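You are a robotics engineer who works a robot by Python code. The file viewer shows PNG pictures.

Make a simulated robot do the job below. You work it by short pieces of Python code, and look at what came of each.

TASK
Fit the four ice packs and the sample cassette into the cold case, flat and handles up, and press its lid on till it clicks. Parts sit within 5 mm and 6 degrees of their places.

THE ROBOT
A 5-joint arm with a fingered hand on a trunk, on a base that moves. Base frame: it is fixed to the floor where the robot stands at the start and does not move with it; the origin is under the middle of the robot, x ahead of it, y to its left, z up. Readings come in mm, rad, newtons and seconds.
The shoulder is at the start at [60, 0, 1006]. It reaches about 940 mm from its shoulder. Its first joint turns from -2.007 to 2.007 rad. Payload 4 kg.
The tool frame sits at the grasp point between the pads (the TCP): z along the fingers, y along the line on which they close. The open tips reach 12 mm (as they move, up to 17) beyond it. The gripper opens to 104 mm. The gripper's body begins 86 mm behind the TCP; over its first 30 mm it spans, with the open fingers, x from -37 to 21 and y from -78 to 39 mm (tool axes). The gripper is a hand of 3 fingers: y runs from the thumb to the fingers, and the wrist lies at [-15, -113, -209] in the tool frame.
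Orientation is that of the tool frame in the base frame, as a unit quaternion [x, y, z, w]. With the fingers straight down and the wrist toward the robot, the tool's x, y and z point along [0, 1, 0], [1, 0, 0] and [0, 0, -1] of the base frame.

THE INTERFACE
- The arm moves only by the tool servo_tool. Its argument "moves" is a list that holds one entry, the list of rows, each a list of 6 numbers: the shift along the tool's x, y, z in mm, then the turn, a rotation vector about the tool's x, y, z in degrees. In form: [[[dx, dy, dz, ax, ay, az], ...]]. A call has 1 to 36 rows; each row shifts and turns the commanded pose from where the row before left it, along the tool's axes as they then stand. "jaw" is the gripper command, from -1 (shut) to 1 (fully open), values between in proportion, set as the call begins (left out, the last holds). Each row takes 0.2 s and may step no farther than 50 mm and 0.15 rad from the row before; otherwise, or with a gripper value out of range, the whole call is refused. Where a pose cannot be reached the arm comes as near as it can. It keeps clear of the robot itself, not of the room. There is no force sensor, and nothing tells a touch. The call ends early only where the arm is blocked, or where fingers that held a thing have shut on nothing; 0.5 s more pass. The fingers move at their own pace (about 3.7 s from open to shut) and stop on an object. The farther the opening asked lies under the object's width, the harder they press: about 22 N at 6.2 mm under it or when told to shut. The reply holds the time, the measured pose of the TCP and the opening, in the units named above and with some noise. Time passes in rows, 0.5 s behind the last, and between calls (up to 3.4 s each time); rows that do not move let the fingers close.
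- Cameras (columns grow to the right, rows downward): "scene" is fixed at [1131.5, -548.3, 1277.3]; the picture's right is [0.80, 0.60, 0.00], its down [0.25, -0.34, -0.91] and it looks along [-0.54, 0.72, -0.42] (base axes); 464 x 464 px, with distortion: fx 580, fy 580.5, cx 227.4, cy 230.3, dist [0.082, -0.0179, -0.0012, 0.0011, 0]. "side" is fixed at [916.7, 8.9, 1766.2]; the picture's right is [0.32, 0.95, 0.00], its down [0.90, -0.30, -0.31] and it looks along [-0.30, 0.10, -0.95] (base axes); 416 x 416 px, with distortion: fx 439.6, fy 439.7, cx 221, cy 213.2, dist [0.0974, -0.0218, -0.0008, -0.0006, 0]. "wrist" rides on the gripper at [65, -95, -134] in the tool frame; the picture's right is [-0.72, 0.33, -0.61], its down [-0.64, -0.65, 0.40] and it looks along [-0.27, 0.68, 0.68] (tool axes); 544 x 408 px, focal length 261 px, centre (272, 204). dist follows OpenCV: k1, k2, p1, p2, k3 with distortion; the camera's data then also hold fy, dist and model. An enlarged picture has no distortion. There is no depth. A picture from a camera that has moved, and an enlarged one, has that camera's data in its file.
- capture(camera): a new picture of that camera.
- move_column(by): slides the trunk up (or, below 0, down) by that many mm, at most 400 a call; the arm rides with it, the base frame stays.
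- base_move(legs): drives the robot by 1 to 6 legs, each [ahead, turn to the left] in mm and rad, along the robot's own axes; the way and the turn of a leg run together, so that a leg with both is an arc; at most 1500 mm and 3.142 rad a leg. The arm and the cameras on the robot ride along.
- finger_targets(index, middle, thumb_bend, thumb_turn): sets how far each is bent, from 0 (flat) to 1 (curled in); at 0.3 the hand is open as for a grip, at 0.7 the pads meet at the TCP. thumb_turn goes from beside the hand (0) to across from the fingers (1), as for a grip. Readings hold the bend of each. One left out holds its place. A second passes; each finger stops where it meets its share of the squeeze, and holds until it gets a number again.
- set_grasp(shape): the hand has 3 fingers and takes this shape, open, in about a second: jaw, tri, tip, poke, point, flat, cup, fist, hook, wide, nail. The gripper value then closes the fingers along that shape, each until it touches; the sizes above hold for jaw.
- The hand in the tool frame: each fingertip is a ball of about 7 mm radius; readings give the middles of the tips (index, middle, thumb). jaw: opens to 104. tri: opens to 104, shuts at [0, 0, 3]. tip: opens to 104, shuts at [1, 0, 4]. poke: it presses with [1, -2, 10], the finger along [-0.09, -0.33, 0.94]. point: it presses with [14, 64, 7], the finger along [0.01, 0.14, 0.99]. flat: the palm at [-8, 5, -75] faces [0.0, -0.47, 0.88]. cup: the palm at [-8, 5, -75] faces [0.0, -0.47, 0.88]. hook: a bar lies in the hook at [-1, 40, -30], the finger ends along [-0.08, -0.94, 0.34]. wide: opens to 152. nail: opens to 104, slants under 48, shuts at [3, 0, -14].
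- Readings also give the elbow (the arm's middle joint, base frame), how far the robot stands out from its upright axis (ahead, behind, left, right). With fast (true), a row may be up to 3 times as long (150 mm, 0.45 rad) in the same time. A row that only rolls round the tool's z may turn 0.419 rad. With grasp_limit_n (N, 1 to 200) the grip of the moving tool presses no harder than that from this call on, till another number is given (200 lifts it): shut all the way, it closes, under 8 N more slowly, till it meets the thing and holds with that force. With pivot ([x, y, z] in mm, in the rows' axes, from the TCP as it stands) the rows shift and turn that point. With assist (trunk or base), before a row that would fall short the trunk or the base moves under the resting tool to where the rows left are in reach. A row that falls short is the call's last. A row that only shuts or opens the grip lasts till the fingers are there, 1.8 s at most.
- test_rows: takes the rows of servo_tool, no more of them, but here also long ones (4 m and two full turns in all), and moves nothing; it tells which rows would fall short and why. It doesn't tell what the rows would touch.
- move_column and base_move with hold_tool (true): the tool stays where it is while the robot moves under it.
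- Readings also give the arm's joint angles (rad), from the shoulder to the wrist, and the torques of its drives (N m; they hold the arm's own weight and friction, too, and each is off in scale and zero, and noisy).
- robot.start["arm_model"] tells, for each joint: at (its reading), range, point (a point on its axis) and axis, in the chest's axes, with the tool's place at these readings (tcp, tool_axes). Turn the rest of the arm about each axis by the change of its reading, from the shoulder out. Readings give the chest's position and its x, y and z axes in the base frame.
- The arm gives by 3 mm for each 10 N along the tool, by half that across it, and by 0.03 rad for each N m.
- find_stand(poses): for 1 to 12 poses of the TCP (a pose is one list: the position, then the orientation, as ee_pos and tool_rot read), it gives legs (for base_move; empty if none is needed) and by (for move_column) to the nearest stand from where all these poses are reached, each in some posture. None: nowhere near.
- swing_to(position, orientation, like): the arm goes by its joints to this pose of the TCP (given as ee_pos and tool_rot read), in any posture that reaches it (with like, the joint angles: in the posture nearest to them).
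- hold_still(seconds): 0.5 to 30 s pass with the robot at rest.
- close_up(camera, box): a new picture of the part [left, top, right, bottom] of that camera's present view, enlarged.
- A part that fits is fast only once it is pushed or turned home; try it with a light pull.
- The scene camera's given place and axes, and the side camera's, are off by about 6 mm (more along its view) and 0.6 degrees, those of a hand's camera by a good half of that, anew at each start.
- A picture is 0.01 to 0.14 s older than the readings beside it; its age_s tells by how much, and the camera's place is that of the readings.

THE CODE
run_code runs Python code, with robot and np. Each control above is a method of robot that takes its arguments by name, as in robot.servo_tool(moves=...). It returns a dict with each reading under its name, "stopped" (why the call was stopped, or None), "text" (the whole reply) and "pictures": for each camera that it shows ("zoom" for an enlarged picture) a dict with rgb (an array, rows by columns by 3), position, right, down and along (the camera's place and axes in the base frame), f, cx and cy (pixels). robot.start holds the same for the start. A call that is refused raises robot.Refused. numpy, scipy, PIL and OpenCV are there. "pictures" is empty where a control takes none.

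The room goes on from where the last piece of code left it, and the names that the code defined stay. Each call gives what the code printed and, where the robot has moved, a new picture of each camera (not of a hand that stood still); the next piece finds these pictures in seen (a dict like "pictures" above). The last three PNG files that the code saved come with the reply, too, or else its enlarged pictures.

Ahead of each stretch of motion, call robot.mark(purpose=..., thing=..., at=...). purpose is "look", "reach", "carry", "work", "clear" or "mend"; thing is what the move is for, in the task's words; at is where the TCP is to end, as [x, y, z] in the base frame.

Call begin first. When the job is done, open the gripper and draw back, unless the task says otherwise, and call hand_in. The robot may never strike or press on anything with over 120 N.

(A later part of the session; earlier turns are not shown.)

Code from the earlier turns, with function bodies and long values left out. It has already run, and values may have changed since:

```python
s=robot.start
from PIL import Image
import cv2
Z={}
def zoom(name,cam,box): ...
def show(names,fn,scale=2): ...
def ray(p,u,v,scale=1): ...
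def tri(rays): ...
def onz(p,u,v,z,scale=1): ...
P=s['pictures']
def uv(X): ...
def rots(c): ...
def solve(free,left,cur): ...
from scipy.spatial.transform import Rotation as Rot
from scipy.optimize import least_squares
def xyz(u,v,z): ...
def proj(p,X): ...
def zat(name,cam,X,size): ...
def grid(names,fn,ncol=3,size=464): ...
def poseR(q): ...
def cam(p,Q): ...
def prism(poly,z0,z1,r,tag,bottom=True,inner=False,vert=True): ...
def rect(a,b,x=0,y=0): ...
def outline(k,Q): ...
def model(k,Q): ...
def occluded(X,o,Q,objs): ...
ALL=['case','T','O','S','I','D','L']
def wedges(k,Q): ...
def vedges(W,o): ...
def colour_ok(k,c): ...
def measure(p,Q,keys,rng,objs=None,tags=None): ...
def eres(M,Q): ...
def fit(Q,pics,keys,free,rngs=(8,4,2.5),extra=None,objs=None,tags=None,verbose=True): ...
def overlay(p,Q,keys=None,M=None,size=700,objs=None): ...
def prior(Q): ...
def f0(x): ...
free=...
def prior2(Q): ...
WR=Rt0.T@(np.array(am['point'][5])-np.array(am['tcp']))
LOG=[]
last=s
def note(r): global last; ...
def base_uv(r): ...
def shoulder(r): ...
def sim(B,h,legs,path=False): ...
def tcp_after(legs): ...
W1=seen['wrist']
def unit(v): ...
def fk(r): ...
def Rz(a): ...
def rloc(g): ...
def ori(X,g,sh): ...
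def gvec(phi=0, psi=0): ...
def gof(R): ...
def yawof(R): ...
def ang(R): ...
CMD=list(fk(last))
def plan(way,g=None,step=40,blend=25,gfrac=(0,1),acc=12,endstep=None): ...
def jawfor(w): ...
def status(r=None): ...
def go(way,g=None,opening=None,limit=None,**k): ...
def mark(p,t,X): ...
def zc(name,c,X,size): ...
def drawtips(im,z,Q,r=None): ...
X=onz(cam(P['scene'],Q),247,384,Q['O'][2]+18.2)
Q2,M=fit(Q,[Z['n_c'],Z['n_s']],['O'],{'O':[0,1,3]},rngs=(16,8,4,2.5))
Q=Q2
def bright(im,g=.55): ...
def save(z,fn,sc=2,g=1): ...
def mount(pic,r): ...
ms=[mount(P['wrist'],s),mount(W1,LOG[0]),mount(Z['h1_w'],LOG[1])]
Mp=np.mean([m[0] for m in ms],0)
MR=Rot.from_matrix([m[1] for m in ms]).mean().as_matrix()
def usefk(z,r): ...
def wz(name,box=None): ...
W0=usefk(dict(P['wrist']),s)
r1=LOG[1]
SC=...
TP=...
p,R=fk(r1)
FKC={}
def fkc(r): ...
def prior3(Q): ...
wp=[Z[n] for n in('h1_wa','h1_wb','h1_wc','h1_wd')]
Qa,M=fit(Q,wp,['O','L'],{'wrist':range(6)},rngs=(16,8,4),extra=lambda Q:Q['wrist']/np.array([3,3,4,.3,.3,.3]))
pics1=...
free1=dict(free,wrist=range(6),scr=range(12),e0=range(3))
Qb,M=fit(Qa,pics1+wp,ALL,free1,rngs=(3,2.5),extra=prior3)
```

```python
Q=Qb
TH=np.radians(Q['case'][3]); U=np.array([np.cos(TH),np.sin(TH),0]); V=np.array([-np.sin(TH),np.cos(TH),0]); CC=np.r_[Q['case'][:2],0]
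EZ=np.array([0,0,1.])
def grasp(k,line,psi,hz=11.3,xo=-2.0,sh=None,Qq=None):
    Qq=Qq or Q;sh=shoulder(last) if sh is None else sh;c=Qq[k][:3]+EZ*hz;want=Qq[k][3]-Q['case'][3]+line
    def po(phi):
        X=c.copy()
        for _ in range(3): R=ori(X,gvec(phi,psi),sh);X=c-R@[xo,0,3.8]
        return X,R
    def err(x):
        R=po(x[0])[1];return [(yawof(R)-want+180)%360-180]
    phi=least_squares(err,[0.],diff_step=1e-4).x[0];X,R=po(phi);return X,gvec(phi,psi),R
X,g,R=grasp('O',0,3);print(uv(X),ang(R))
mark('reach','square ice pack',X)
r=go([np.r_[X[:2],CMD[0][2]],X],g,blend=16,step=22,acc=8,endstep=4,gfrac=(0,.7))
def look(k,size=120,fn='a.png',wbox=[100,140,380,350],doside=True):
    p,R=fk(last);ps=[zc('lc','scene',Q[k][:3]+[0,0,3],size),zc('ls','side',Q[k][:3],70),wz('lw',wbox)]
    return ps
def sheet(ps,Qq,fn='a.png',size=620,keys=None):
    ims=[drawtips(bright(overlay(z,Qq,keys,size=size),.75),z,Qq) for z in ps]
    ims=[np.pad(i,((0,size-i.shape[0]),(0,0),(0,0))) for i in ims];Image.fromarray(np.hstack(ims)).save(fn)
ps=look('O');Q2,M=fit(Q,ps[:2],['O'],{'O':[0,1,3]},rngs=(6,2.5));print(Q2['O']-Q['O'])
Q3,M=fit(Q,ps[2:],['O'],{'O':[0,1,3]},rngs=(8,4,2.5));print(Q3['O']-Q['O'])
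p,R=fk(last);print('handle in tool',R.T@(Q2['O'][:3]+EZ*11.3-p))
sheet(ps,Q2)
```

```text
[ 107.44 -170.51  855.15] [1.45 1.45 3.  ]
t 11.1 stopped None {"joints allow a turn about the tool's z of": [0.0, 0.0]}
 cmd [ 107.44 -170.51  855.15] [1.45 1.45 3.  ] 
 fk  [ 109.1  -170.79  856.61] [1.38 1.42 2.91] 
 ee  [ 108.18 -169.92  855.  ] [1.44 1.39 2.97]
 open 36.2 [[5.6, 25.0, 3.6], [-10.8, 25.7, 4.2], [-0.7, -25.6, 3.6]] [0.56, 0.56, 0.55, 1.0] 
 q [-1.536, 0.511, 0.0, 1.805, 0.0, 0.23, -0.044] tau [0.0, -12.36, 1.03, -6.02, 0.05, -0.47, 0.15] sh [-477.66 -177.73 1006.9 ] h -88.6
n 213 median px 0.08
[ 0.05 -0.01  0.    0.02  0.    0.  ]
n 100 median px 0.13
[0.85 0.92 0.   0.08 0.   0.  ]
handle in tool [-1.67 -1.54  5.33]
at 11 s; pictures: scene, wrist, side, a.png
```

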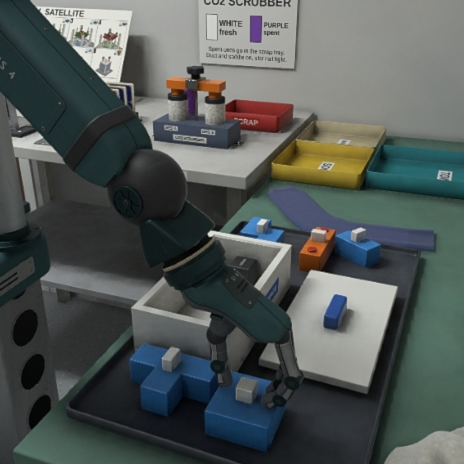

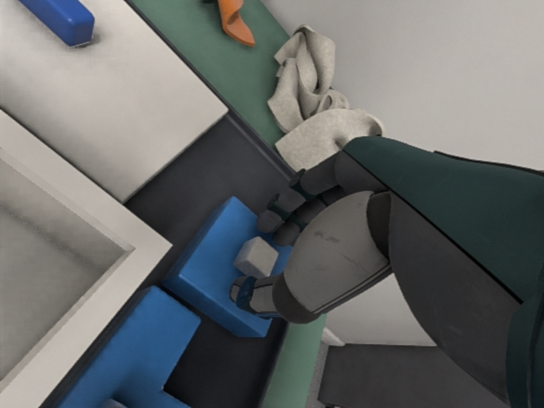

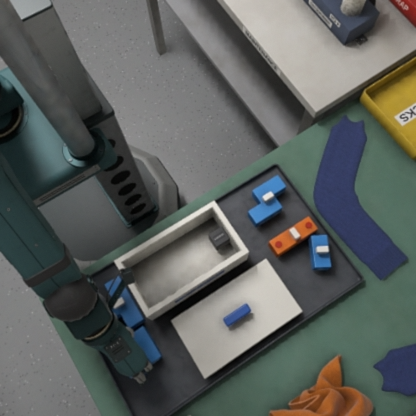

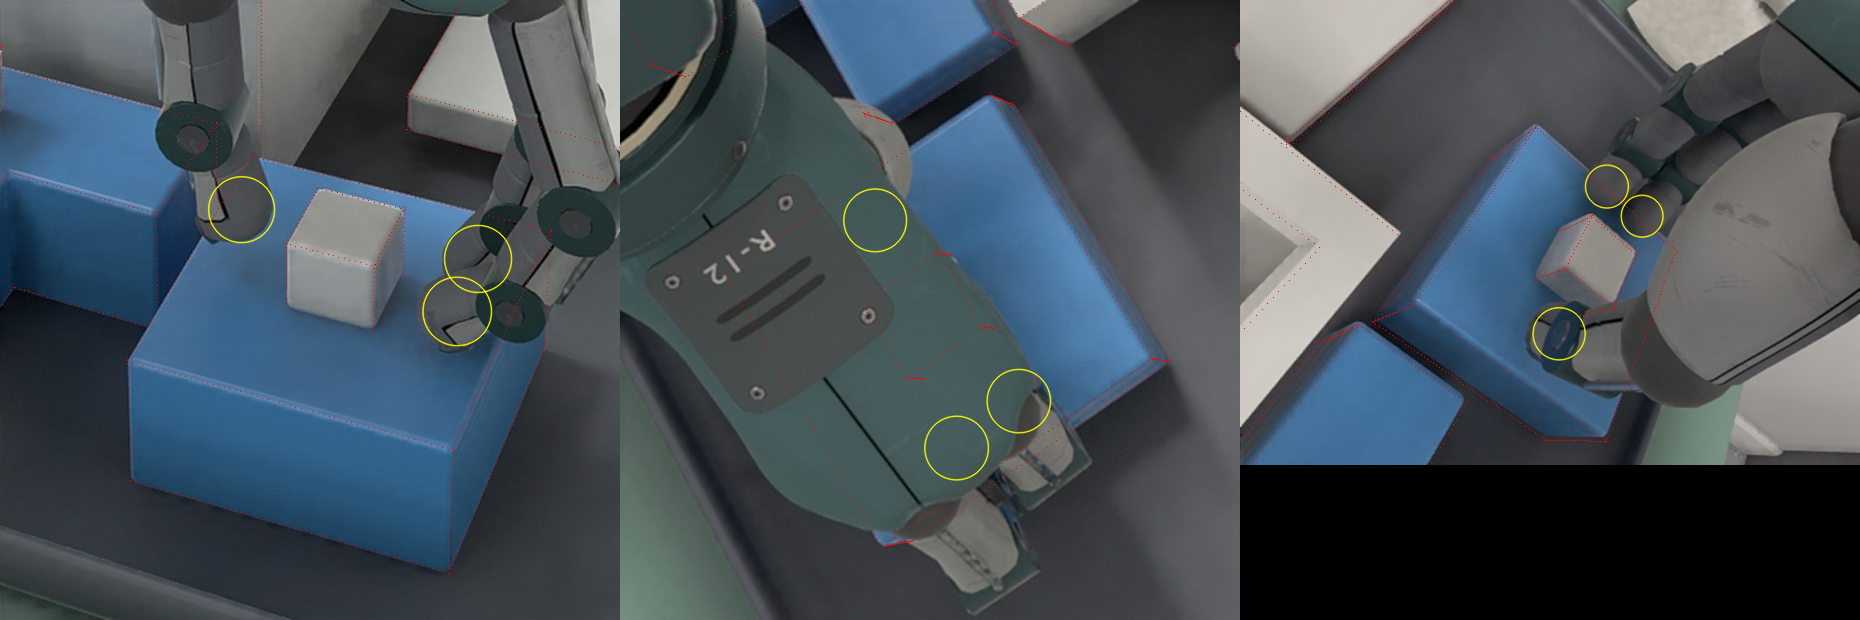

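```python
def grip(d=(0,0,0),opening=0,limit=None,wait=3):
    rows=[];end=list(CMD)
    if np.linalg.norm(d)>0.05: rows,end=plan([CMD[0]+np.array(d)])
    rows+=[[0.]*6]*(wait if rows else 1);kw={'grasp_limit_n':limit} if limit else {}
    r=note(robot.servo_tool(moves=[rows],jaw=jawfor(opening),**kw));CMD[:]=end;status();return r
r=grip(-U*1.0-EZ*1.0)
ps=look('O');Q2,M=fit(Q,ps[:2],['O'],{'O':range(6)},rngs=(8,4,2.5));print(Q2['O']-Q['O'])
p,R=fk(last);print('handle in tool',R.T@(Q2['O'][:3]+EZ*11.3-p))
sheet(ps,Q2)
```

```text
t 12.4 stopped None {"joints allow a turn about the tool's z of": [0.0, 0.0]}
 cmd [ 106.44 -170.51  854.15] [1.46 1.45 3.  ] 
 fk  [ 108.14 -170.82  854.54] [1.42 1.45 3.03] 
 ee  [ 108.54 -170.94  853.8 ] [1.44 1.39 2.97]
 open 17.2 [[5.8, 13.1, 3.9], [-11.3, 14.5, 3.8], [0.7, -17.9, 2.7]] [0.66, 0.65, 0.62, 1.0] 
 q [-1.536, 0.513, 0.0, 1.808, 0.0, 0.227, -0.045] tau [0.06, -12.4, 1.01, -5.91, 0.0, -0.45, 0.14] sh [-477.66 -177.73 1006.9 ] h -88.6
n 213 median px 0.08
[-1.47 -0.19 -0.07  0.44 -0.07 -0.01]
handle in tool [-1.47 -2.19  3.36]
at 12 s; pictures: scene, wrist, side, a.png
```

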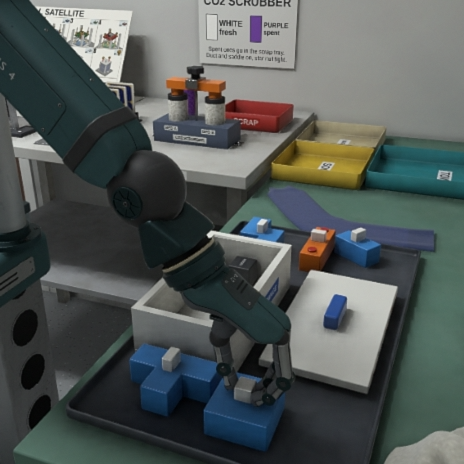

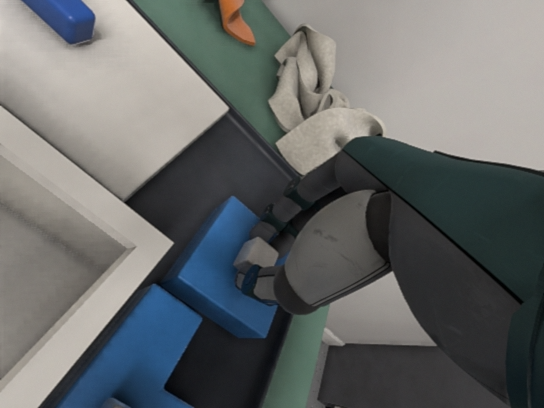

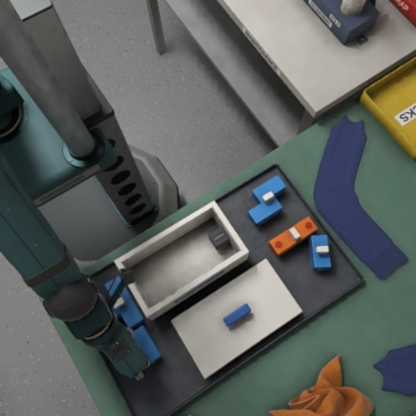

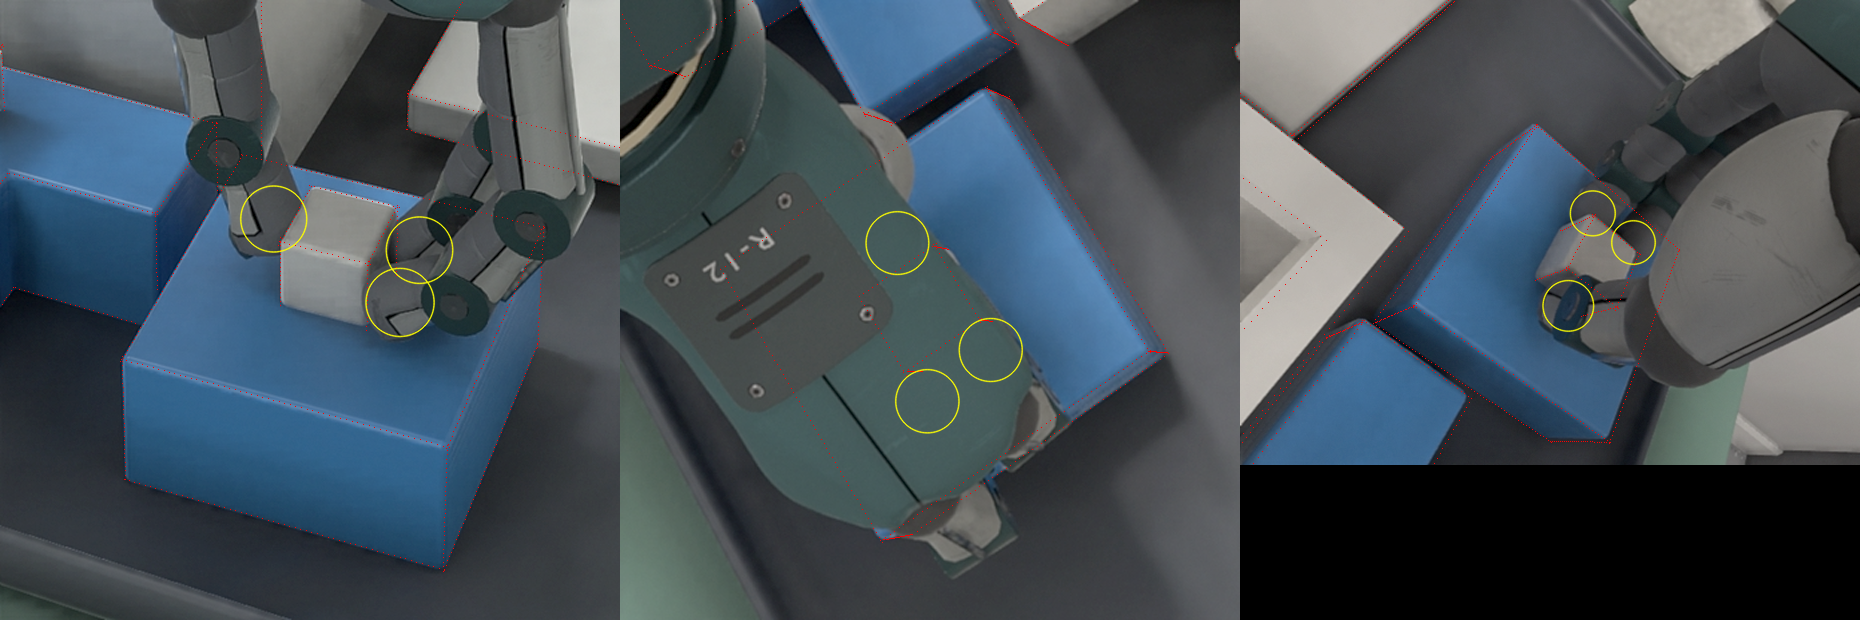

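```python
Q=Q2
HELD={}
def sethold(k,Qq=None):
    Qq=Qq or Q;p,R=fk(last);HELD[k]=(R.T@(Qq[k][:3]-p),R.T@poseR(Qq[k]));print('in tool',HELD[k][0],'lean',np.degrees([np.arctan2(-HELD[k][1][0,2],-HELD[k][1][2,2]),np.arcsin(-HELD[k][1][1,2])]))
def toq(t,R):
    z=R[:,2];ax=np.cross(EZ,z);a=np.arcsin(np.linalg.norm(ax));rv=ax/max(np.linalg.norm(ax),1e-12)*a
    Y=Rot.from_rotvec(rv).as_matrix().T@R;return np.r_[t,np.degrees(np.arctan2(Y[1,0],Y[0,0])),np.degrees(rv[:2])]
def predict(k):
    p,R=fk(last);Q[k]=toq(p+R@HELD[k][0],R@HELD[k][1])
def rep(k,Qq=None):
    Qq=Qq or Q;q=Qq[k];z=poseR(q)[:,2];print(k,'top',uv(q[:3]),'yaw %.2f'%(q[3]-Qq['case'][3]),'lean to u,v',np.degrees([z@U,z@V]))
sethold('O')
X=xyz(-16,-186,944);mark('carry','square ice pack',X)
r=go([CMD[0]+EZ*80,X],blend=22,step=30,acc=8)
predict('O');rep('O');ps=look('O');Q2,M=fit(Q,ps[:2],['O'],{'O':range(6)},rngs=(12,6,2.5));rep('O',Q2);sethold('O',Q2);sheet(ps,Q2)
```

```text
in tool [-1.19 -1.59 14.64] lean [1.38 3.02]
t 15.0 stopped None {"joints allow a turn about the tool's z of": [0.0, 0.0]}
 cmd [ -16. -186.  944.] [-0.63  1.45  3.  ] 
 fk  [ -15.49 -185.62  943.3 ] [-0.58  1.45  3.02] 
 ee  [ -15.74 -185.72  942.6 ] [-0.61  1.59  3.13]
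 open 13.7 [[5.0, 11.8, 3.2], [-11.1, 12.5, 3.8], [-0.2, -17.2, 2.5]] [0.66, 0.66, 0.62, 1.0] 
 q [-1.501, 0.054, 0.0, 2.168, 0.0, 0.326, -0.045] tau [0.19, -8.46, 1.06, -6.96, 0.04, -0.47, 0.1] sh [-477.66 -177.73 1006.9 ] h -88.6
O top [ -17.86 -187.15  928.8 ] yaw -0.11 lean to u,v [0.   0.07]
n 182 median px 0.09
O top [ -18.28 -187.65  928.54] yaw 2.47 lean to u,v [3.01 0.18]
in tool [-1.68 -1.99 14.94] lean [1.23 0.02]
at 15 s; pictures: scene, wrist, side, a.png
```

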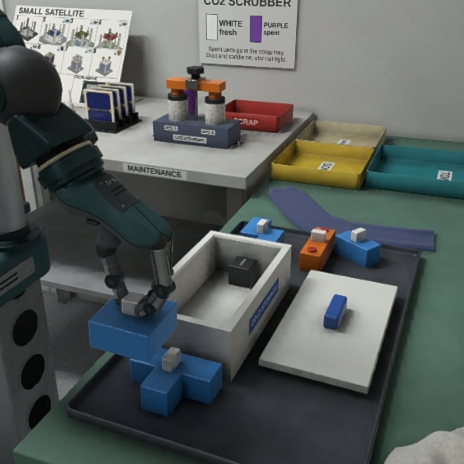

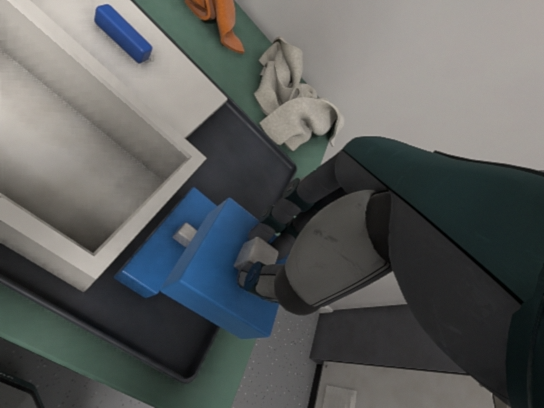

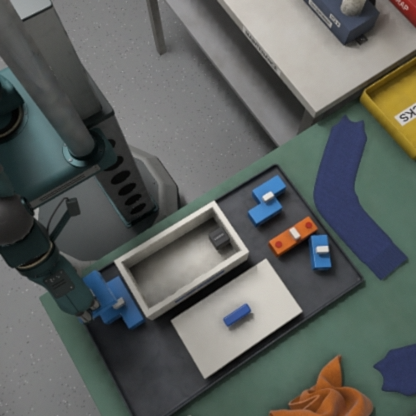

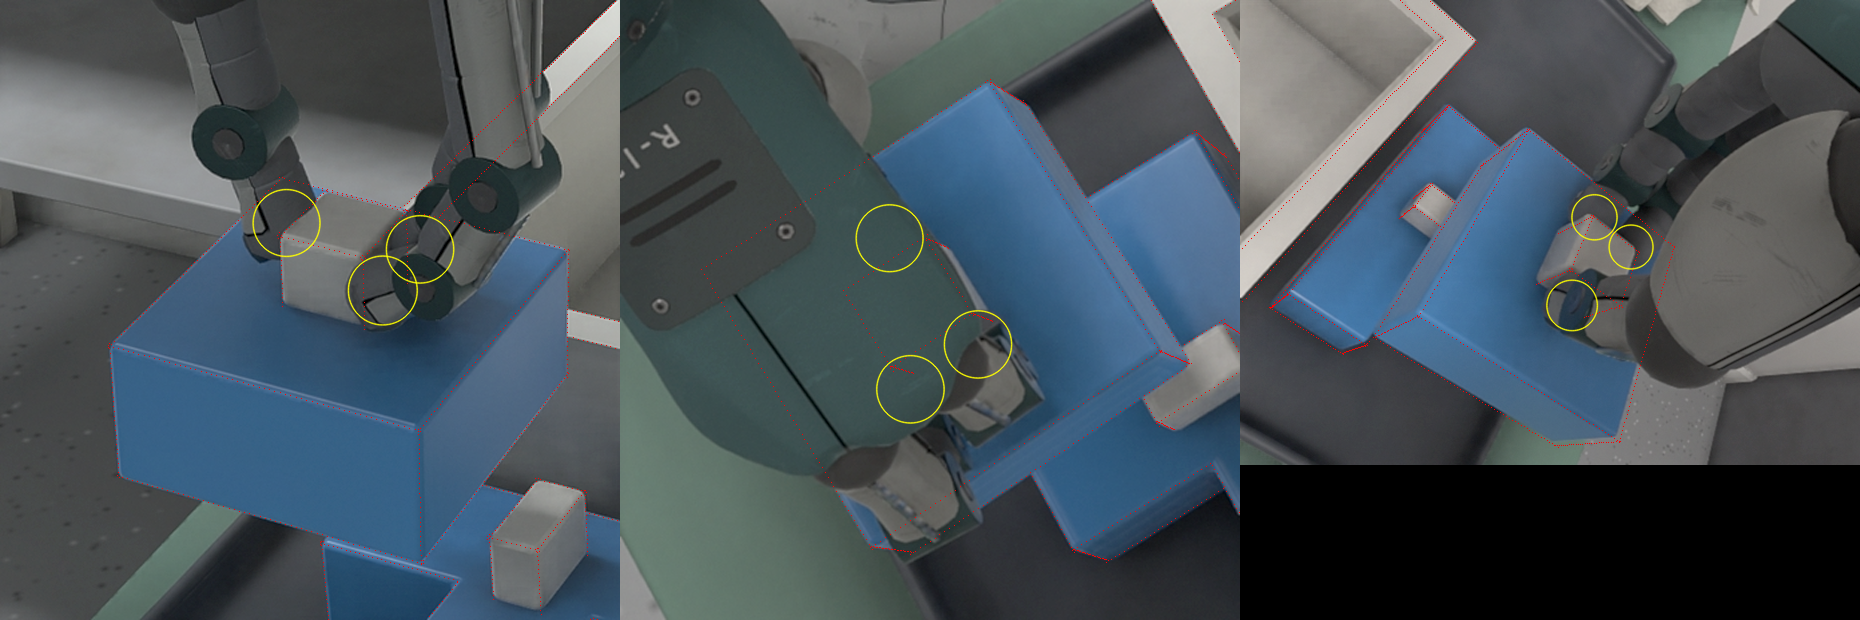

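```python
Q=Q2
ZT=Q['case'][2]-Q['cdim'][5]; RIM=Q['case'][2]
def hold_pose(k,Xpart,sh=None,g=None):
    sh=shoulder(last) if sh is None else sh;t,Rh=HELD[k];g=-Rh[:,2] if g is None else g;X=np.array(Xpart,float)
    for _ in range(4): R=ori(X,g,sh);X=Xpart-R@t
    return X,g,R,toq(Xpart,R@Rh)[3]-Q['case'][3]
def sh_after(legs):
    B,h=sim(*base_uv(last),legs);return xyz(B[0]+60*np.cos(h),B[1]+60*np.sin(h),last['chest position'][2])
def drive(legs,purpose,thing):
    legs=[[float(a),float(b)] for a,b in legs];want=uv(sh_after(legs));hw=np.degrees(sim(*base_uv(last),legs)[1])
    robot.mark(purpose=purpose,thing=thing,at=tcp_after(legs));r=note(robot.base_move(legs=legs));CMD[:]=fk(r);status();print(' wanted sh',want,hw);return r
tO=xyz(-18.1,-72.2,ZT)
d=least_squares(lambda x:[hold_pose('O',tO,sh_after([[x[0],0]]))[3]],[-100.],diff_step=1e-3).x[0];print(d)
r=drive([[d,0]],'carry','square ice pack')
def track(k,show=True,size=120,rngs=(12,6,2.5),use=(0,1)):
    global Q
    predict(k);rep(k);ps=look(k,size);Q,M=fit(Q,[ps[i] for i in use],[k],{k:range(6)},rngs=rngs);rep(k);sethold(k)
    if show: sheet(ps,Q)
    return ps
ps=track('O');print('yaw at place',hold_pose('O',tO)[3])
```

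```text
-131.68884333112857
t 16.3 stopped None {}
 cmd [-18.55 -57.56 943.53] [-0.79  1.46  3.03] 
 fk  [-18.55 -57.56 943.53] [-0.79  1.46  3.03] 
 ee  [-18.54 -57.66 942.2 ] [-0.7   1.43  3.11]
 open 13.8 [[5.0, 11.8, 3.2], [-10.9, 14.0, 2.4], [0.5, -17.4, 2.0]] [0.66, 0.66, 0.62, 1.0] 
 q [-1.499, 0.054, 0.0, 2.168, 0.0, 0.326, -0.047] tau [-0.64, -8.05, 1.0, -7.19, 0.03, -0.51, 0.21] sh [-480.65  -47.2  1007.15] h -88.8
 wanted sh [-480.77  -46.08 1006.9 ] -88.64405314787653
O top [-21.35 -59.59 928.76] yaw 2.26 lean to u,v [3.01 0.19]
n 231 median px 0.13
O top [-22.03 -59.65 928.43] yaw 0.72 lean to u,v [2.59 0.82]
in tool [-1.74 -2.65 15.31] lean [0.61 0.44]
yaw at place -2.329304525444325
at 16 s; pictures: scene, wrist, side, a.png
```

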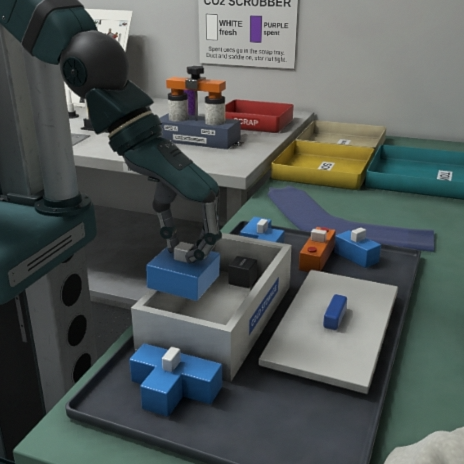

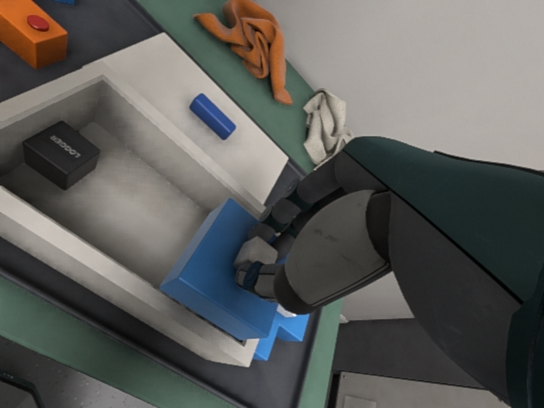

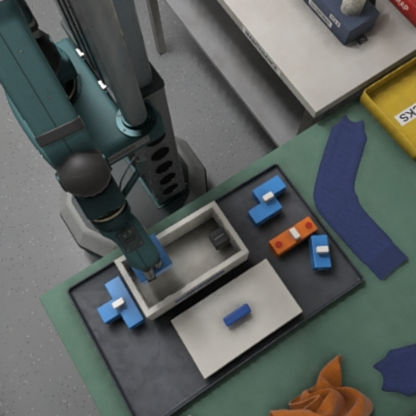

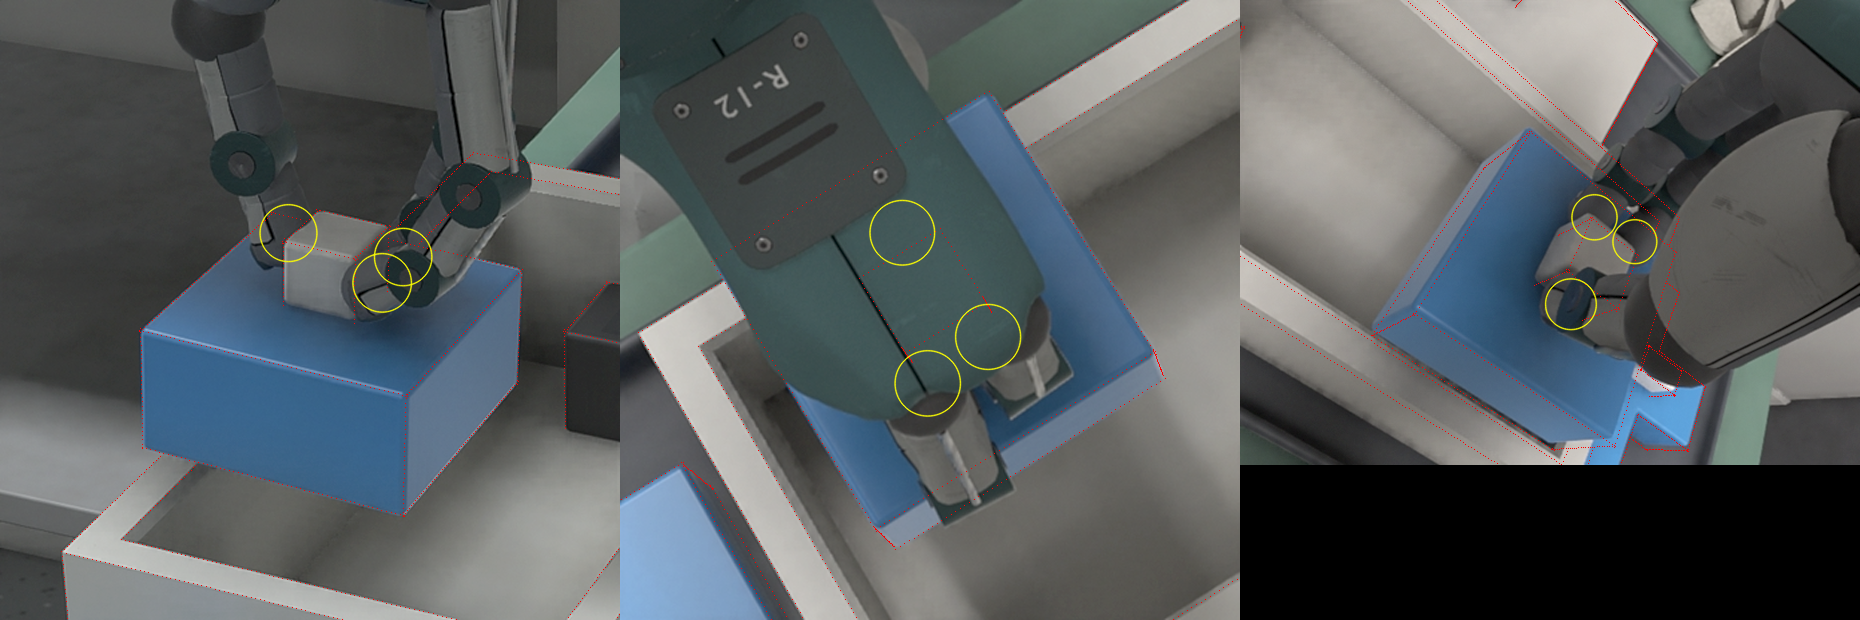

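```python
X,g,R,yw=hold_pose('O',tO+U*3+V*3+EZ*9,g=gvec(1.4,.3));print(yw)
mark('carry','square ice pack',X)
r=go([np.r_[X[:2],CMD[0][2]-8],X],g,blend=8,step=20,acc=6,endstep=4,gfrac=(0,.3),limit=12)
ps=track('O');print('yaw at place',hold_pose('O',tO)[3])
```

```text
-0.7458985157537956
t 18.5 stopped None {"joints allow a turn about the tool's z of": [0.0, 0.0]}
 cmd [-12.29 -67.19 876.99] [-2.24  1.4   0.3 ] 
 fk  [-12.56 -66.17 875.92] [-2.1   1.43  0.49] 
 ee  [-12.66 -66.25 876.1 ] [-2.13  1.42  0.48]
 open 14.7 [[5.4, 11.5, 3.9], [-10.3, 12.4, 2.7], [1.3, -18.4, 3.0]] [0.66, 0.66, 0.62, 1.0] 
 q [-1.48, 0.185, 0.0, 2.253, 0.0, 0.066, -0.042] tau [0.4, -9.27, 1.19, -6.33, 0.02, -0.54, 0.14] sh [-480.54  -46.81 1005.9 ] h -88.8
O top [-15.42 -68.18 860.68] yaw -0.61 lean to u,v [0.08 0.82]
n 106 median px 0.24
O top [-15.68 -68.36 861.3 ] yaw -2.88 lean to u,v [-0.48  1.16]
in tool [-1.94 -2.91 14.69] lean [0.29 1.02]
yaw at place -5.116180432229772
at 19 s; pictures: scene, wrist, side, a.png
```

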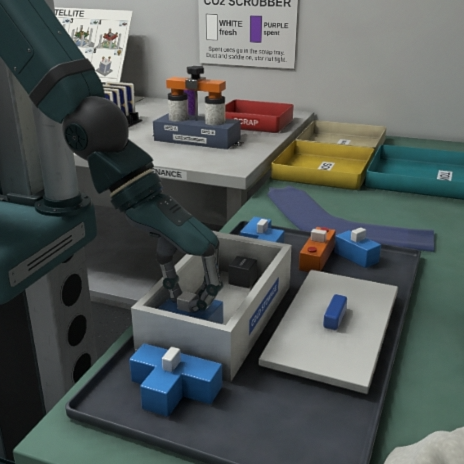

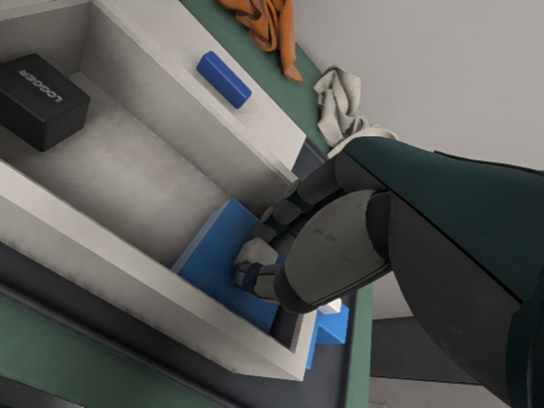

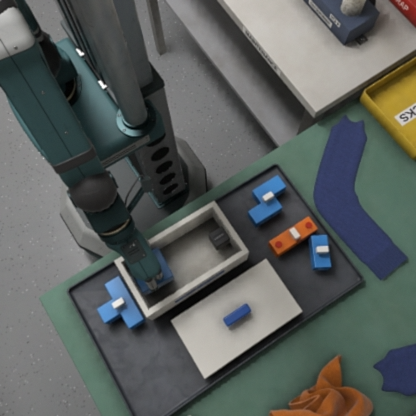

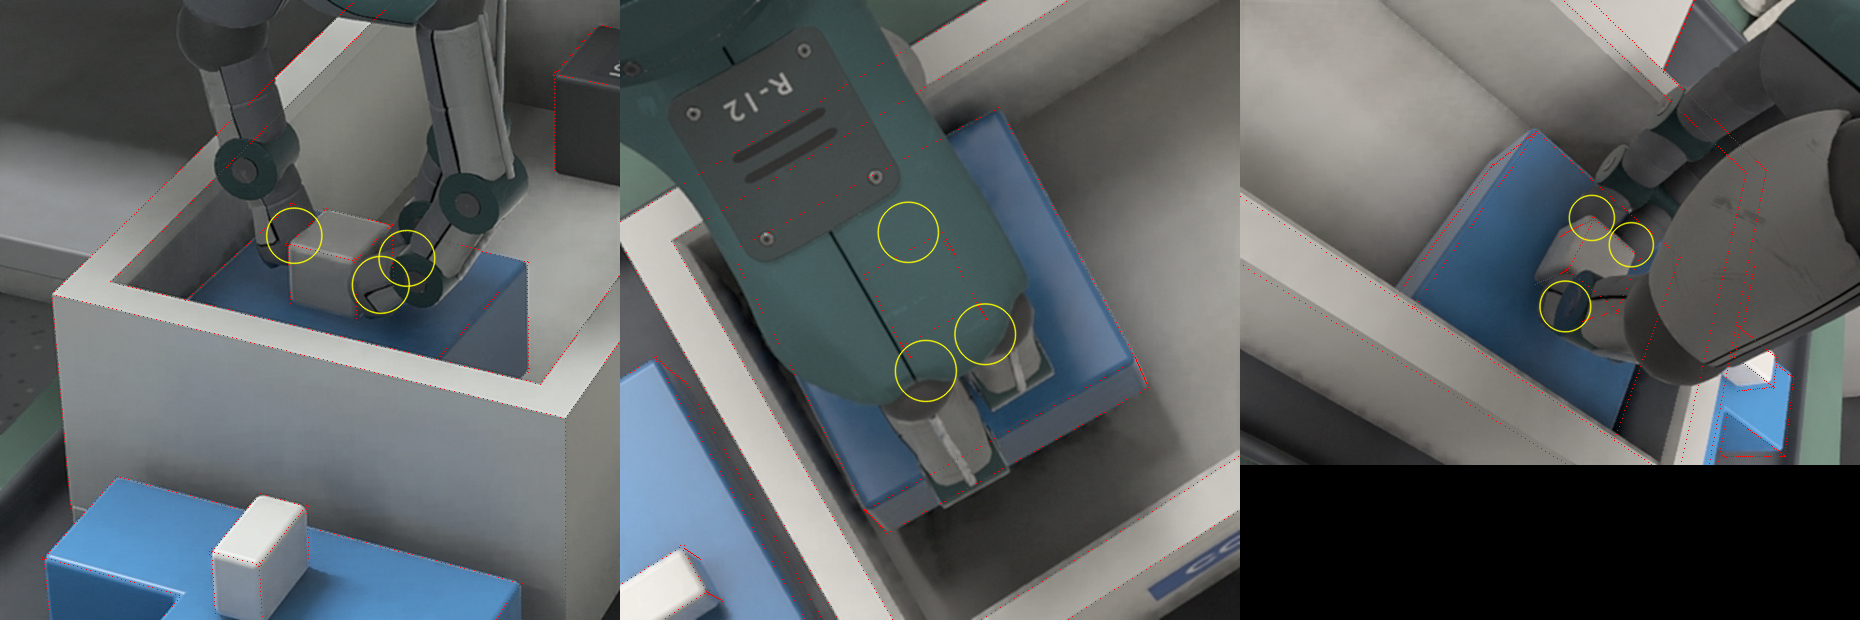

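```python
d=xyz(-19.6,-74.0,ZT)-Q['O'][:3];X=CMD[0]+d
mark('carry','square ice pack',X)
r=go([X+EZ*3,X],blend=3,step=6,acc=3)
ps=track('O',rngs=(8,4,2.5))
```

```text
t 19.7 stopped None {"joints allow a turn about the tool's z of": [0.0, 0.0]}
 cmd [-16.21 -72.83 868.43] [-3.01  1.4   0.3 ] 
 fk  [-15.56 -71.05 867.71] [-2.96  1.31  0.44] 
 ee  [-16.79 -71.6  867.8 ] [-2.86  1.35  0.38]
 open 14.8 [[5.4, 11.5, 3.9], [-10.3, 12.4, 2.7], [0.1, -18.4, 3.1]] [0.66, 0.66, 0.62, 1.0] 
 q [-1.468, 0.197, 0.0, 2.269, 0.0, 0.037, -0.038] tau [1.61, -9.09, 1.03, -5.39, 0.03, -0.58, -0.02] sh [-480.45  -46.52 1005.91] h -88.8
O top [-18.69 -73.16 853.09] yaw -3.74 lean to u,v [-0.53  1.05]
n 79 median px 0.15
O top [-19.   -73.51 853.15] yaw 0.04 lean to u,v [-0.85 -0.21]
in tool [-2.3  -3.2  14.65] lean [1.57 1.27]
at 20 s; pictures: scene, wrist, side, a.png
```

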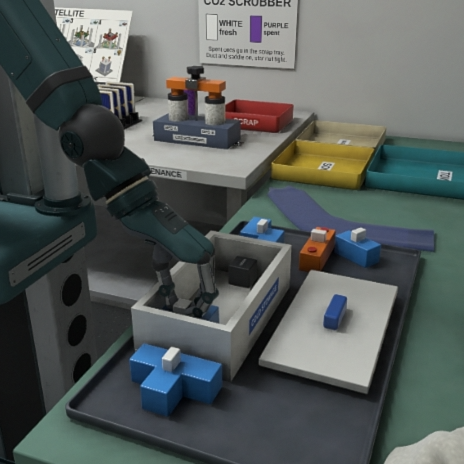

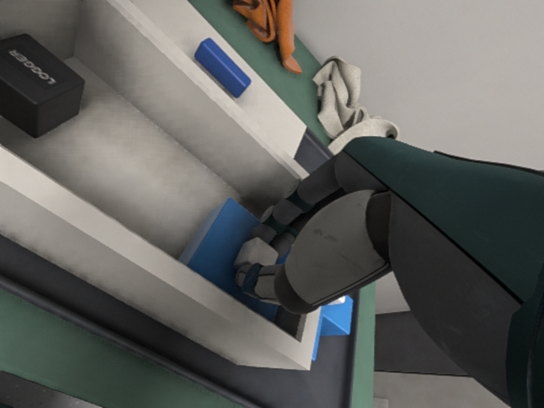

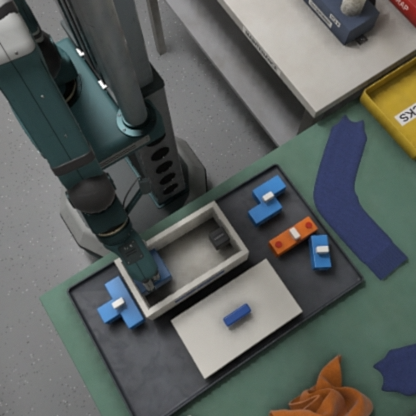

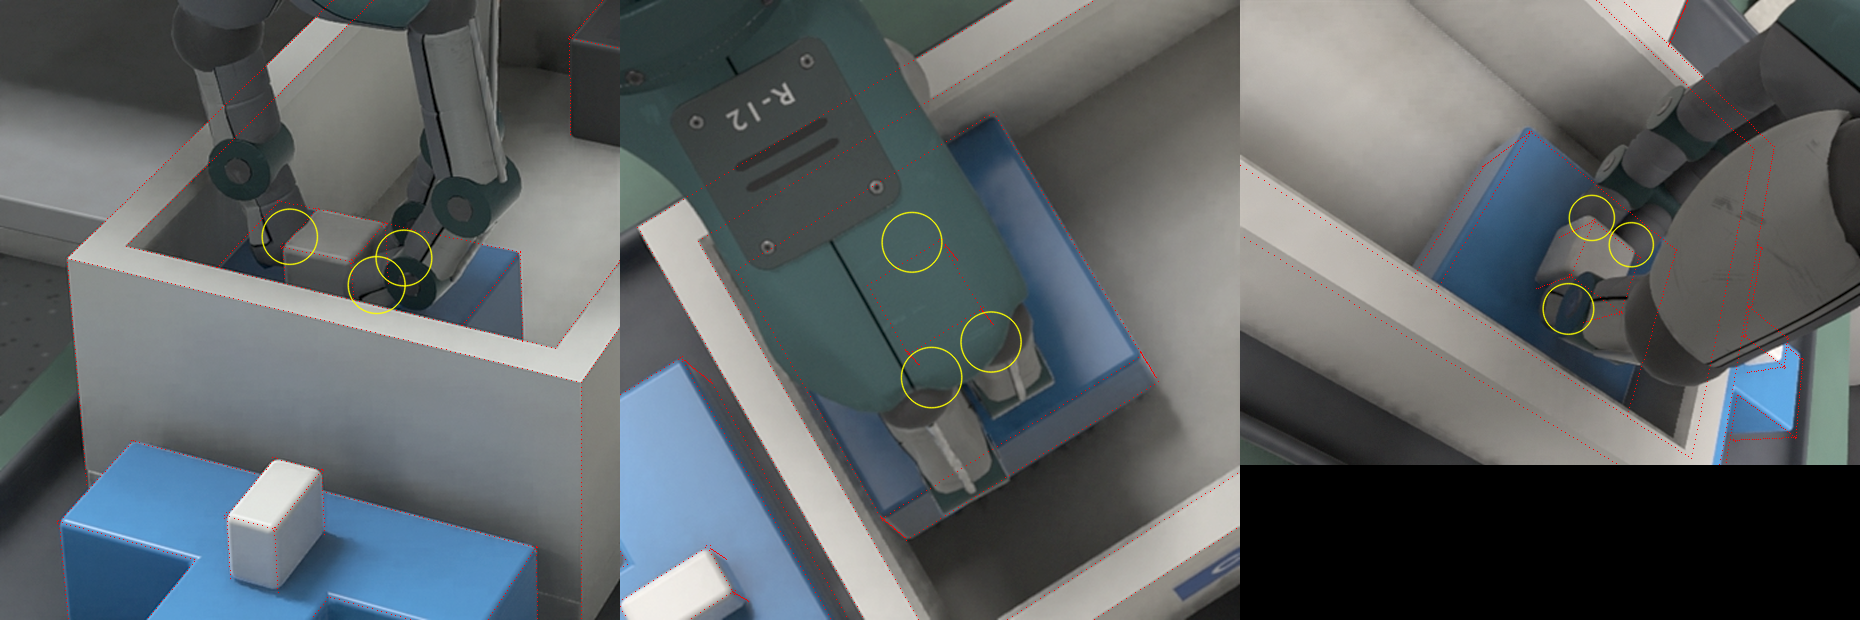

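```python
X=CMD[0]+EZ*50;mark('clear','square ice pack',X)
r=grip(opening=28)
r=go([X],step=22,acc=8)
Q['O'][[2,4,5]]=[ZT,0,0]
def check(k,size=120,show=False,rngs=(10,5,2.5),dof=(0,1,3)):
    global Q
    ps=[zc('lc','scene',Q[k][:3],size),zc('ls','side',Q[k][:3],70 if k not in('L','case') else 150)];old=Q[k].copy()
    Q,M=fit(Q,ps,[k],{k:list(dof)},rngs=rngs);rep(k);print('  moved',Q[k]-old)
    if show: sheet(ps,Q)
check('O',show=True);check('case',180)
legs=[[70,0],[50,np.radians(22)]]
sh=sh_after(legs);X,g,R=grasp('D',90,-1,hz=11.8,sh=sh);print(uv(sh),uv(X),ang(R));w=uv(X+R@WR)-uv(sh);print('arm dir',np.degrees(np.arctan2(w[1],w[0])))
```

```text
t 20.9 stopped None {"joints allow a turn about the tool's z of": [0.0, 0.0]}
 cmd [-16.21 -72.83 868.43] [-3.01  1.4   0.3 ] 
 fk  [-16.8  -73.28 866.99] [-3.12  1.37  0.55] 
 ee  [-16.62 -73.4  867.8 ] [-3.03  1.42  0.46]
 open 29.0 [[5.7, 20.7, 4.4], [-11.0, 20.3, 4.3], [-0.1, -21.9, 3.8]] [0.59, 0.59, 0.59, 1.0] 
 q [-1.464, 0.197, 0.0, 2.271, 0.0, 0.037, -0.04] tau [0.05, -8.49, 0.98, -5.45, 0.02, -0.45, 0.11] sh [-480.64  -46.79 1005.9 ] h -88.8
t 22.2 stopped None {"joints allow a turn about the tool's z of": [0.0, 0.0]}
 cmd [-16.21 -72.83 918.43] [-3.02  1.4   0.3 ] 
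 fk  [-18.01 -73.12 917.11] [-3.11  1.37  0.49] 
 ee  [-16.91 -72.91 918.7 ] [-3.03  1.42  0.46]
 open 29.2 [[5.7, 20.7, 4.4], [-11.0, 20.3, 4.3], [-0.1, -21.9, 3.8]] [0.59, 0.59, 0.59, 1.0] 
 q [-1.464, 0.086, 0.0, 2.231, 0.0, 0.187, -0.04] tau [0.33, -7.51, 1.14, -6.32, 0.0, -0.41, 0.12] sh [-480.73  -46.77 1005.91] h -88.8
n 110 median px 0.64
O top [-18.95 -73.58 852.74] yaw -0.05 lean to u,v [0. 0.]
  moved [ 0.06 -0.07  0.   -0.09  0.    0.  ]
n 528 median px 0.12
case top [ -0.01  -0.04 880.5 ] yaw 0.00 lean to u,v [0. 0.]
  moved [-0.   -0.04  0.    0.    0.    0.  ]
[-446.43 -160.49 1005.9 ] [139.78 260.73 854.81] [59.99 19.95 -1.  ]
arm dir 36.088838559099074
at 22 s; pictures: scene, wrist, side, a.png
```

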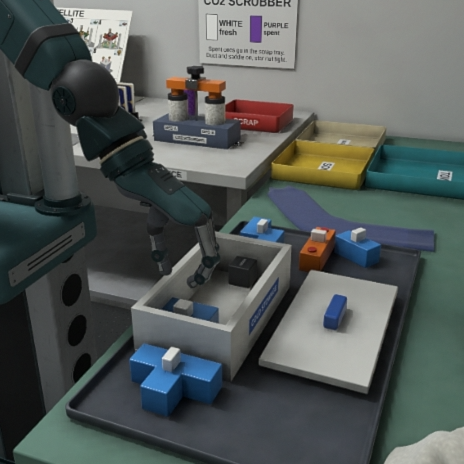

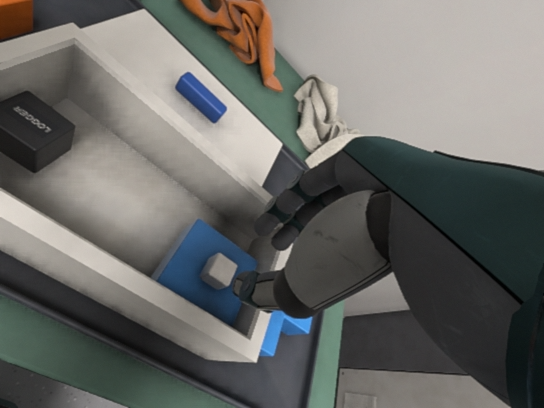

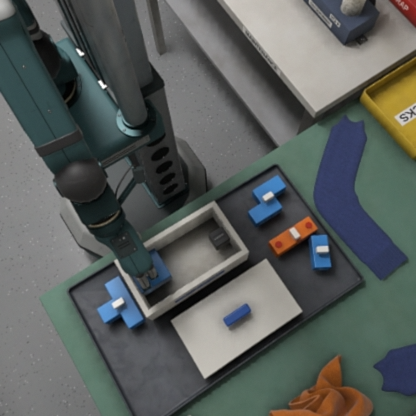

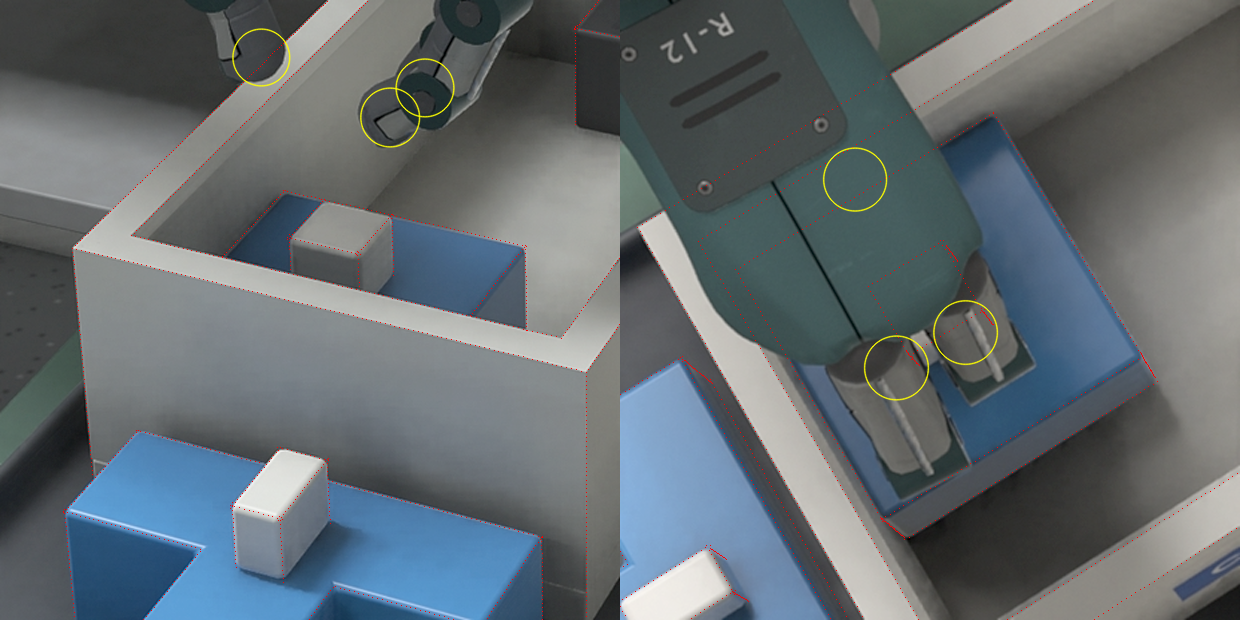

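```python
for a in (10,12,14,16,18):
    Xt=shoulder(last)*[1,1,0]+720*(U*np.cos(np.radians(a))+V*np.sin(np.radians(a)))+[0,0,855]
    rows,end=plan([Xt+EZ*60,Xt],gvec(20,-1),step=48);w=uv(end[0]+end[1]@WR)-uv(shoulder(last))
    print(np.degrees(np.arctan2(w[1],w[0])-base_uv(last)[1]),robot.test_rows(moves=[rows])['text'].split('\n')[0])
```

```text
99.21771295845079 every row is in reach
101.21771295845079 every row is in reach
103.21771295845078 every row is in reach
105.21771295845079 would fall short: row 10, 11, 12, 13 (row 10: the arm would meet the robot's body; short by 39.0 mm and 0.07 rad; another posture of the arm reaches the last pose; with assist the robot looks for a place from which the rows are in reach)
107.21771295845078 would fall short: row 9, 10, 11, 12, 13 (row 9: the arm would meet the robot's body; short by 34.0 mm and 0.087 rad; no clear posture reaches the last pose from here; with assist the robot looks for a place from which the rows are in reach)
at 22 s; pictures: scene, wrist, side
```

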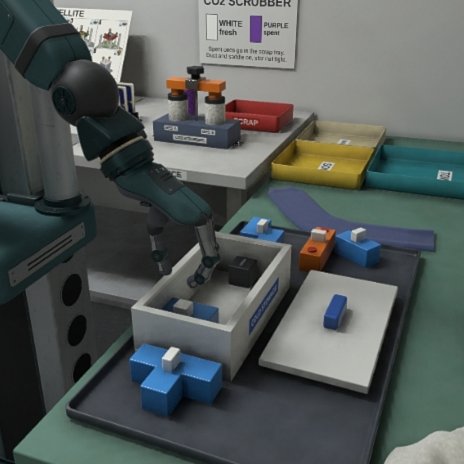

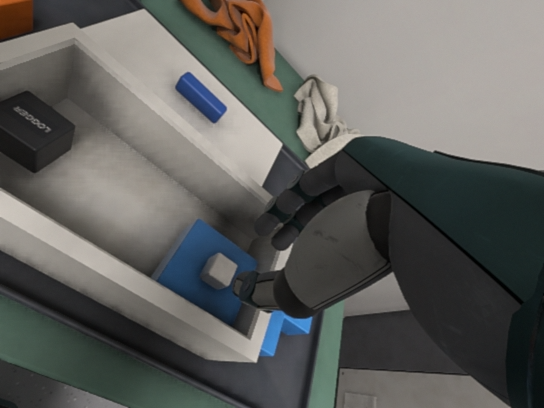

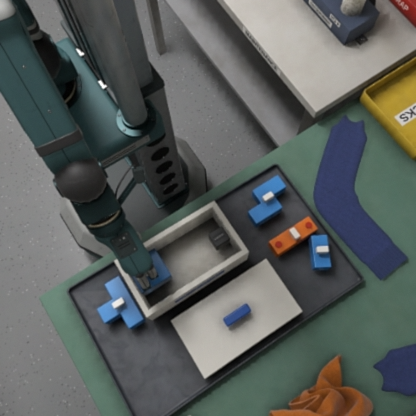

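```python
r=drive([[70,0],[45,np.radians(25)]],'reach','small ice pack')
check('D',90)
X,g,R=grasp('D',90,-1,hz=12.,xo=-2.3);print(uv(X),ang(R))
way=[X+EZ*62,X+EZ*26]
rows,end=plan(way,g,blend=40);t=robot.test_rows(moves=[rows])['text'];print(t)
if t.startswith('every'):
    mark('reach','small ice pack',X)
    r=go(way,g,opening=38,blend=40)
    check('D',90)
    ps=look('D',100);Q3,M=fit(Q,ps[2:],['D','I'],{'wrist':range(3)},rngs=(8,4,2.5));print('hand off',uv(cam(ps[2],Q3)['position'])-uv(cam(ps[2],Q)['position']));sheet(ps,Q)
```

```text
t 24.4 stopped None {}
 cmd [-13.79  18.51 918.42] [22.04  1.39  0.49] 
 fk  [-13.79  18.51 918.42] [22.04  1.39  0.49] 
 ee  [-14.46  20.31 917.7 ] [22.1   1.49  0.66]
 open 29.2 [[5.7, 20.7, 4.4], [-11.0, 20.3, 4.3], [-0.1, -21.9, 3.8]] [0.59, 0.59, 0.59, 1.0] 
 q [-1.464, 0.087, 0.0, 2.229, 0.0, 0.188, -0.04] tau [0.26, -8.02, 0.93, -6.29, 0.04, -0.42, 0.15] sh [-444.36 -154.49 1007.02] h -63.7
 wanted sh [-443.5  -153.99 1005.9 ] -63.82346412278694
n 222 median px 0.09
D top [142.5  259.18 840.12] yaw -30.04 lean to u,v [0. 0.]
  moved [-0.05 -0.02  0.   -0.03  0.    0.  ]
[139.47 260.87 854.9 ] [59.96 20.16 -1.  ]
every row is in reach
fingertips at the last pose, as now bent (base frame): [[773.0, 304.0, 874.0], [789.0, 300.0, 880.0], [767.0, 261.0, 877.0]]
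t 27.2 stopped None {"joints allow a turn about the tool's z of": [0.0, 0.0]}
 cmd [139.47 260.87 880.9 ] [59.96 20.16 -1.  ] 
 fk  [139.81 261.75 879.62] [60.07 20.13 -0.85] 
 ee  [140.31 262.54 878.3 ] [60.12 20.12 -0.81]
 open 37.4 [[5.1, 24.3, 3.8], [-11.2, 26.5, 3.6], [0.0, -26.7, 2.5]] [0.56, 0.55, 0.57, 1.0] 
 q [-1.738, 0.766, 0.0, 1.332, 0.0, 0.307, -0.538] tau [0.04, -15.74, 0.88, -6.74, 0.03, -0.54, 0.2] sh [-444.11 -154.76 1007.  ] h -63.7
n 202 median px 0.11
D top [142.49 259.21 840.12] yaw -29.95 lean to u,v [0. 0.]
  moved [-0.02  0.03  0.    0.08  0.    0.  ]
n 193 median px 0.10
hand off [ 0.07 -0.58  0.13]
at 27 s; pictures: scene, wrist, side, a.png
```

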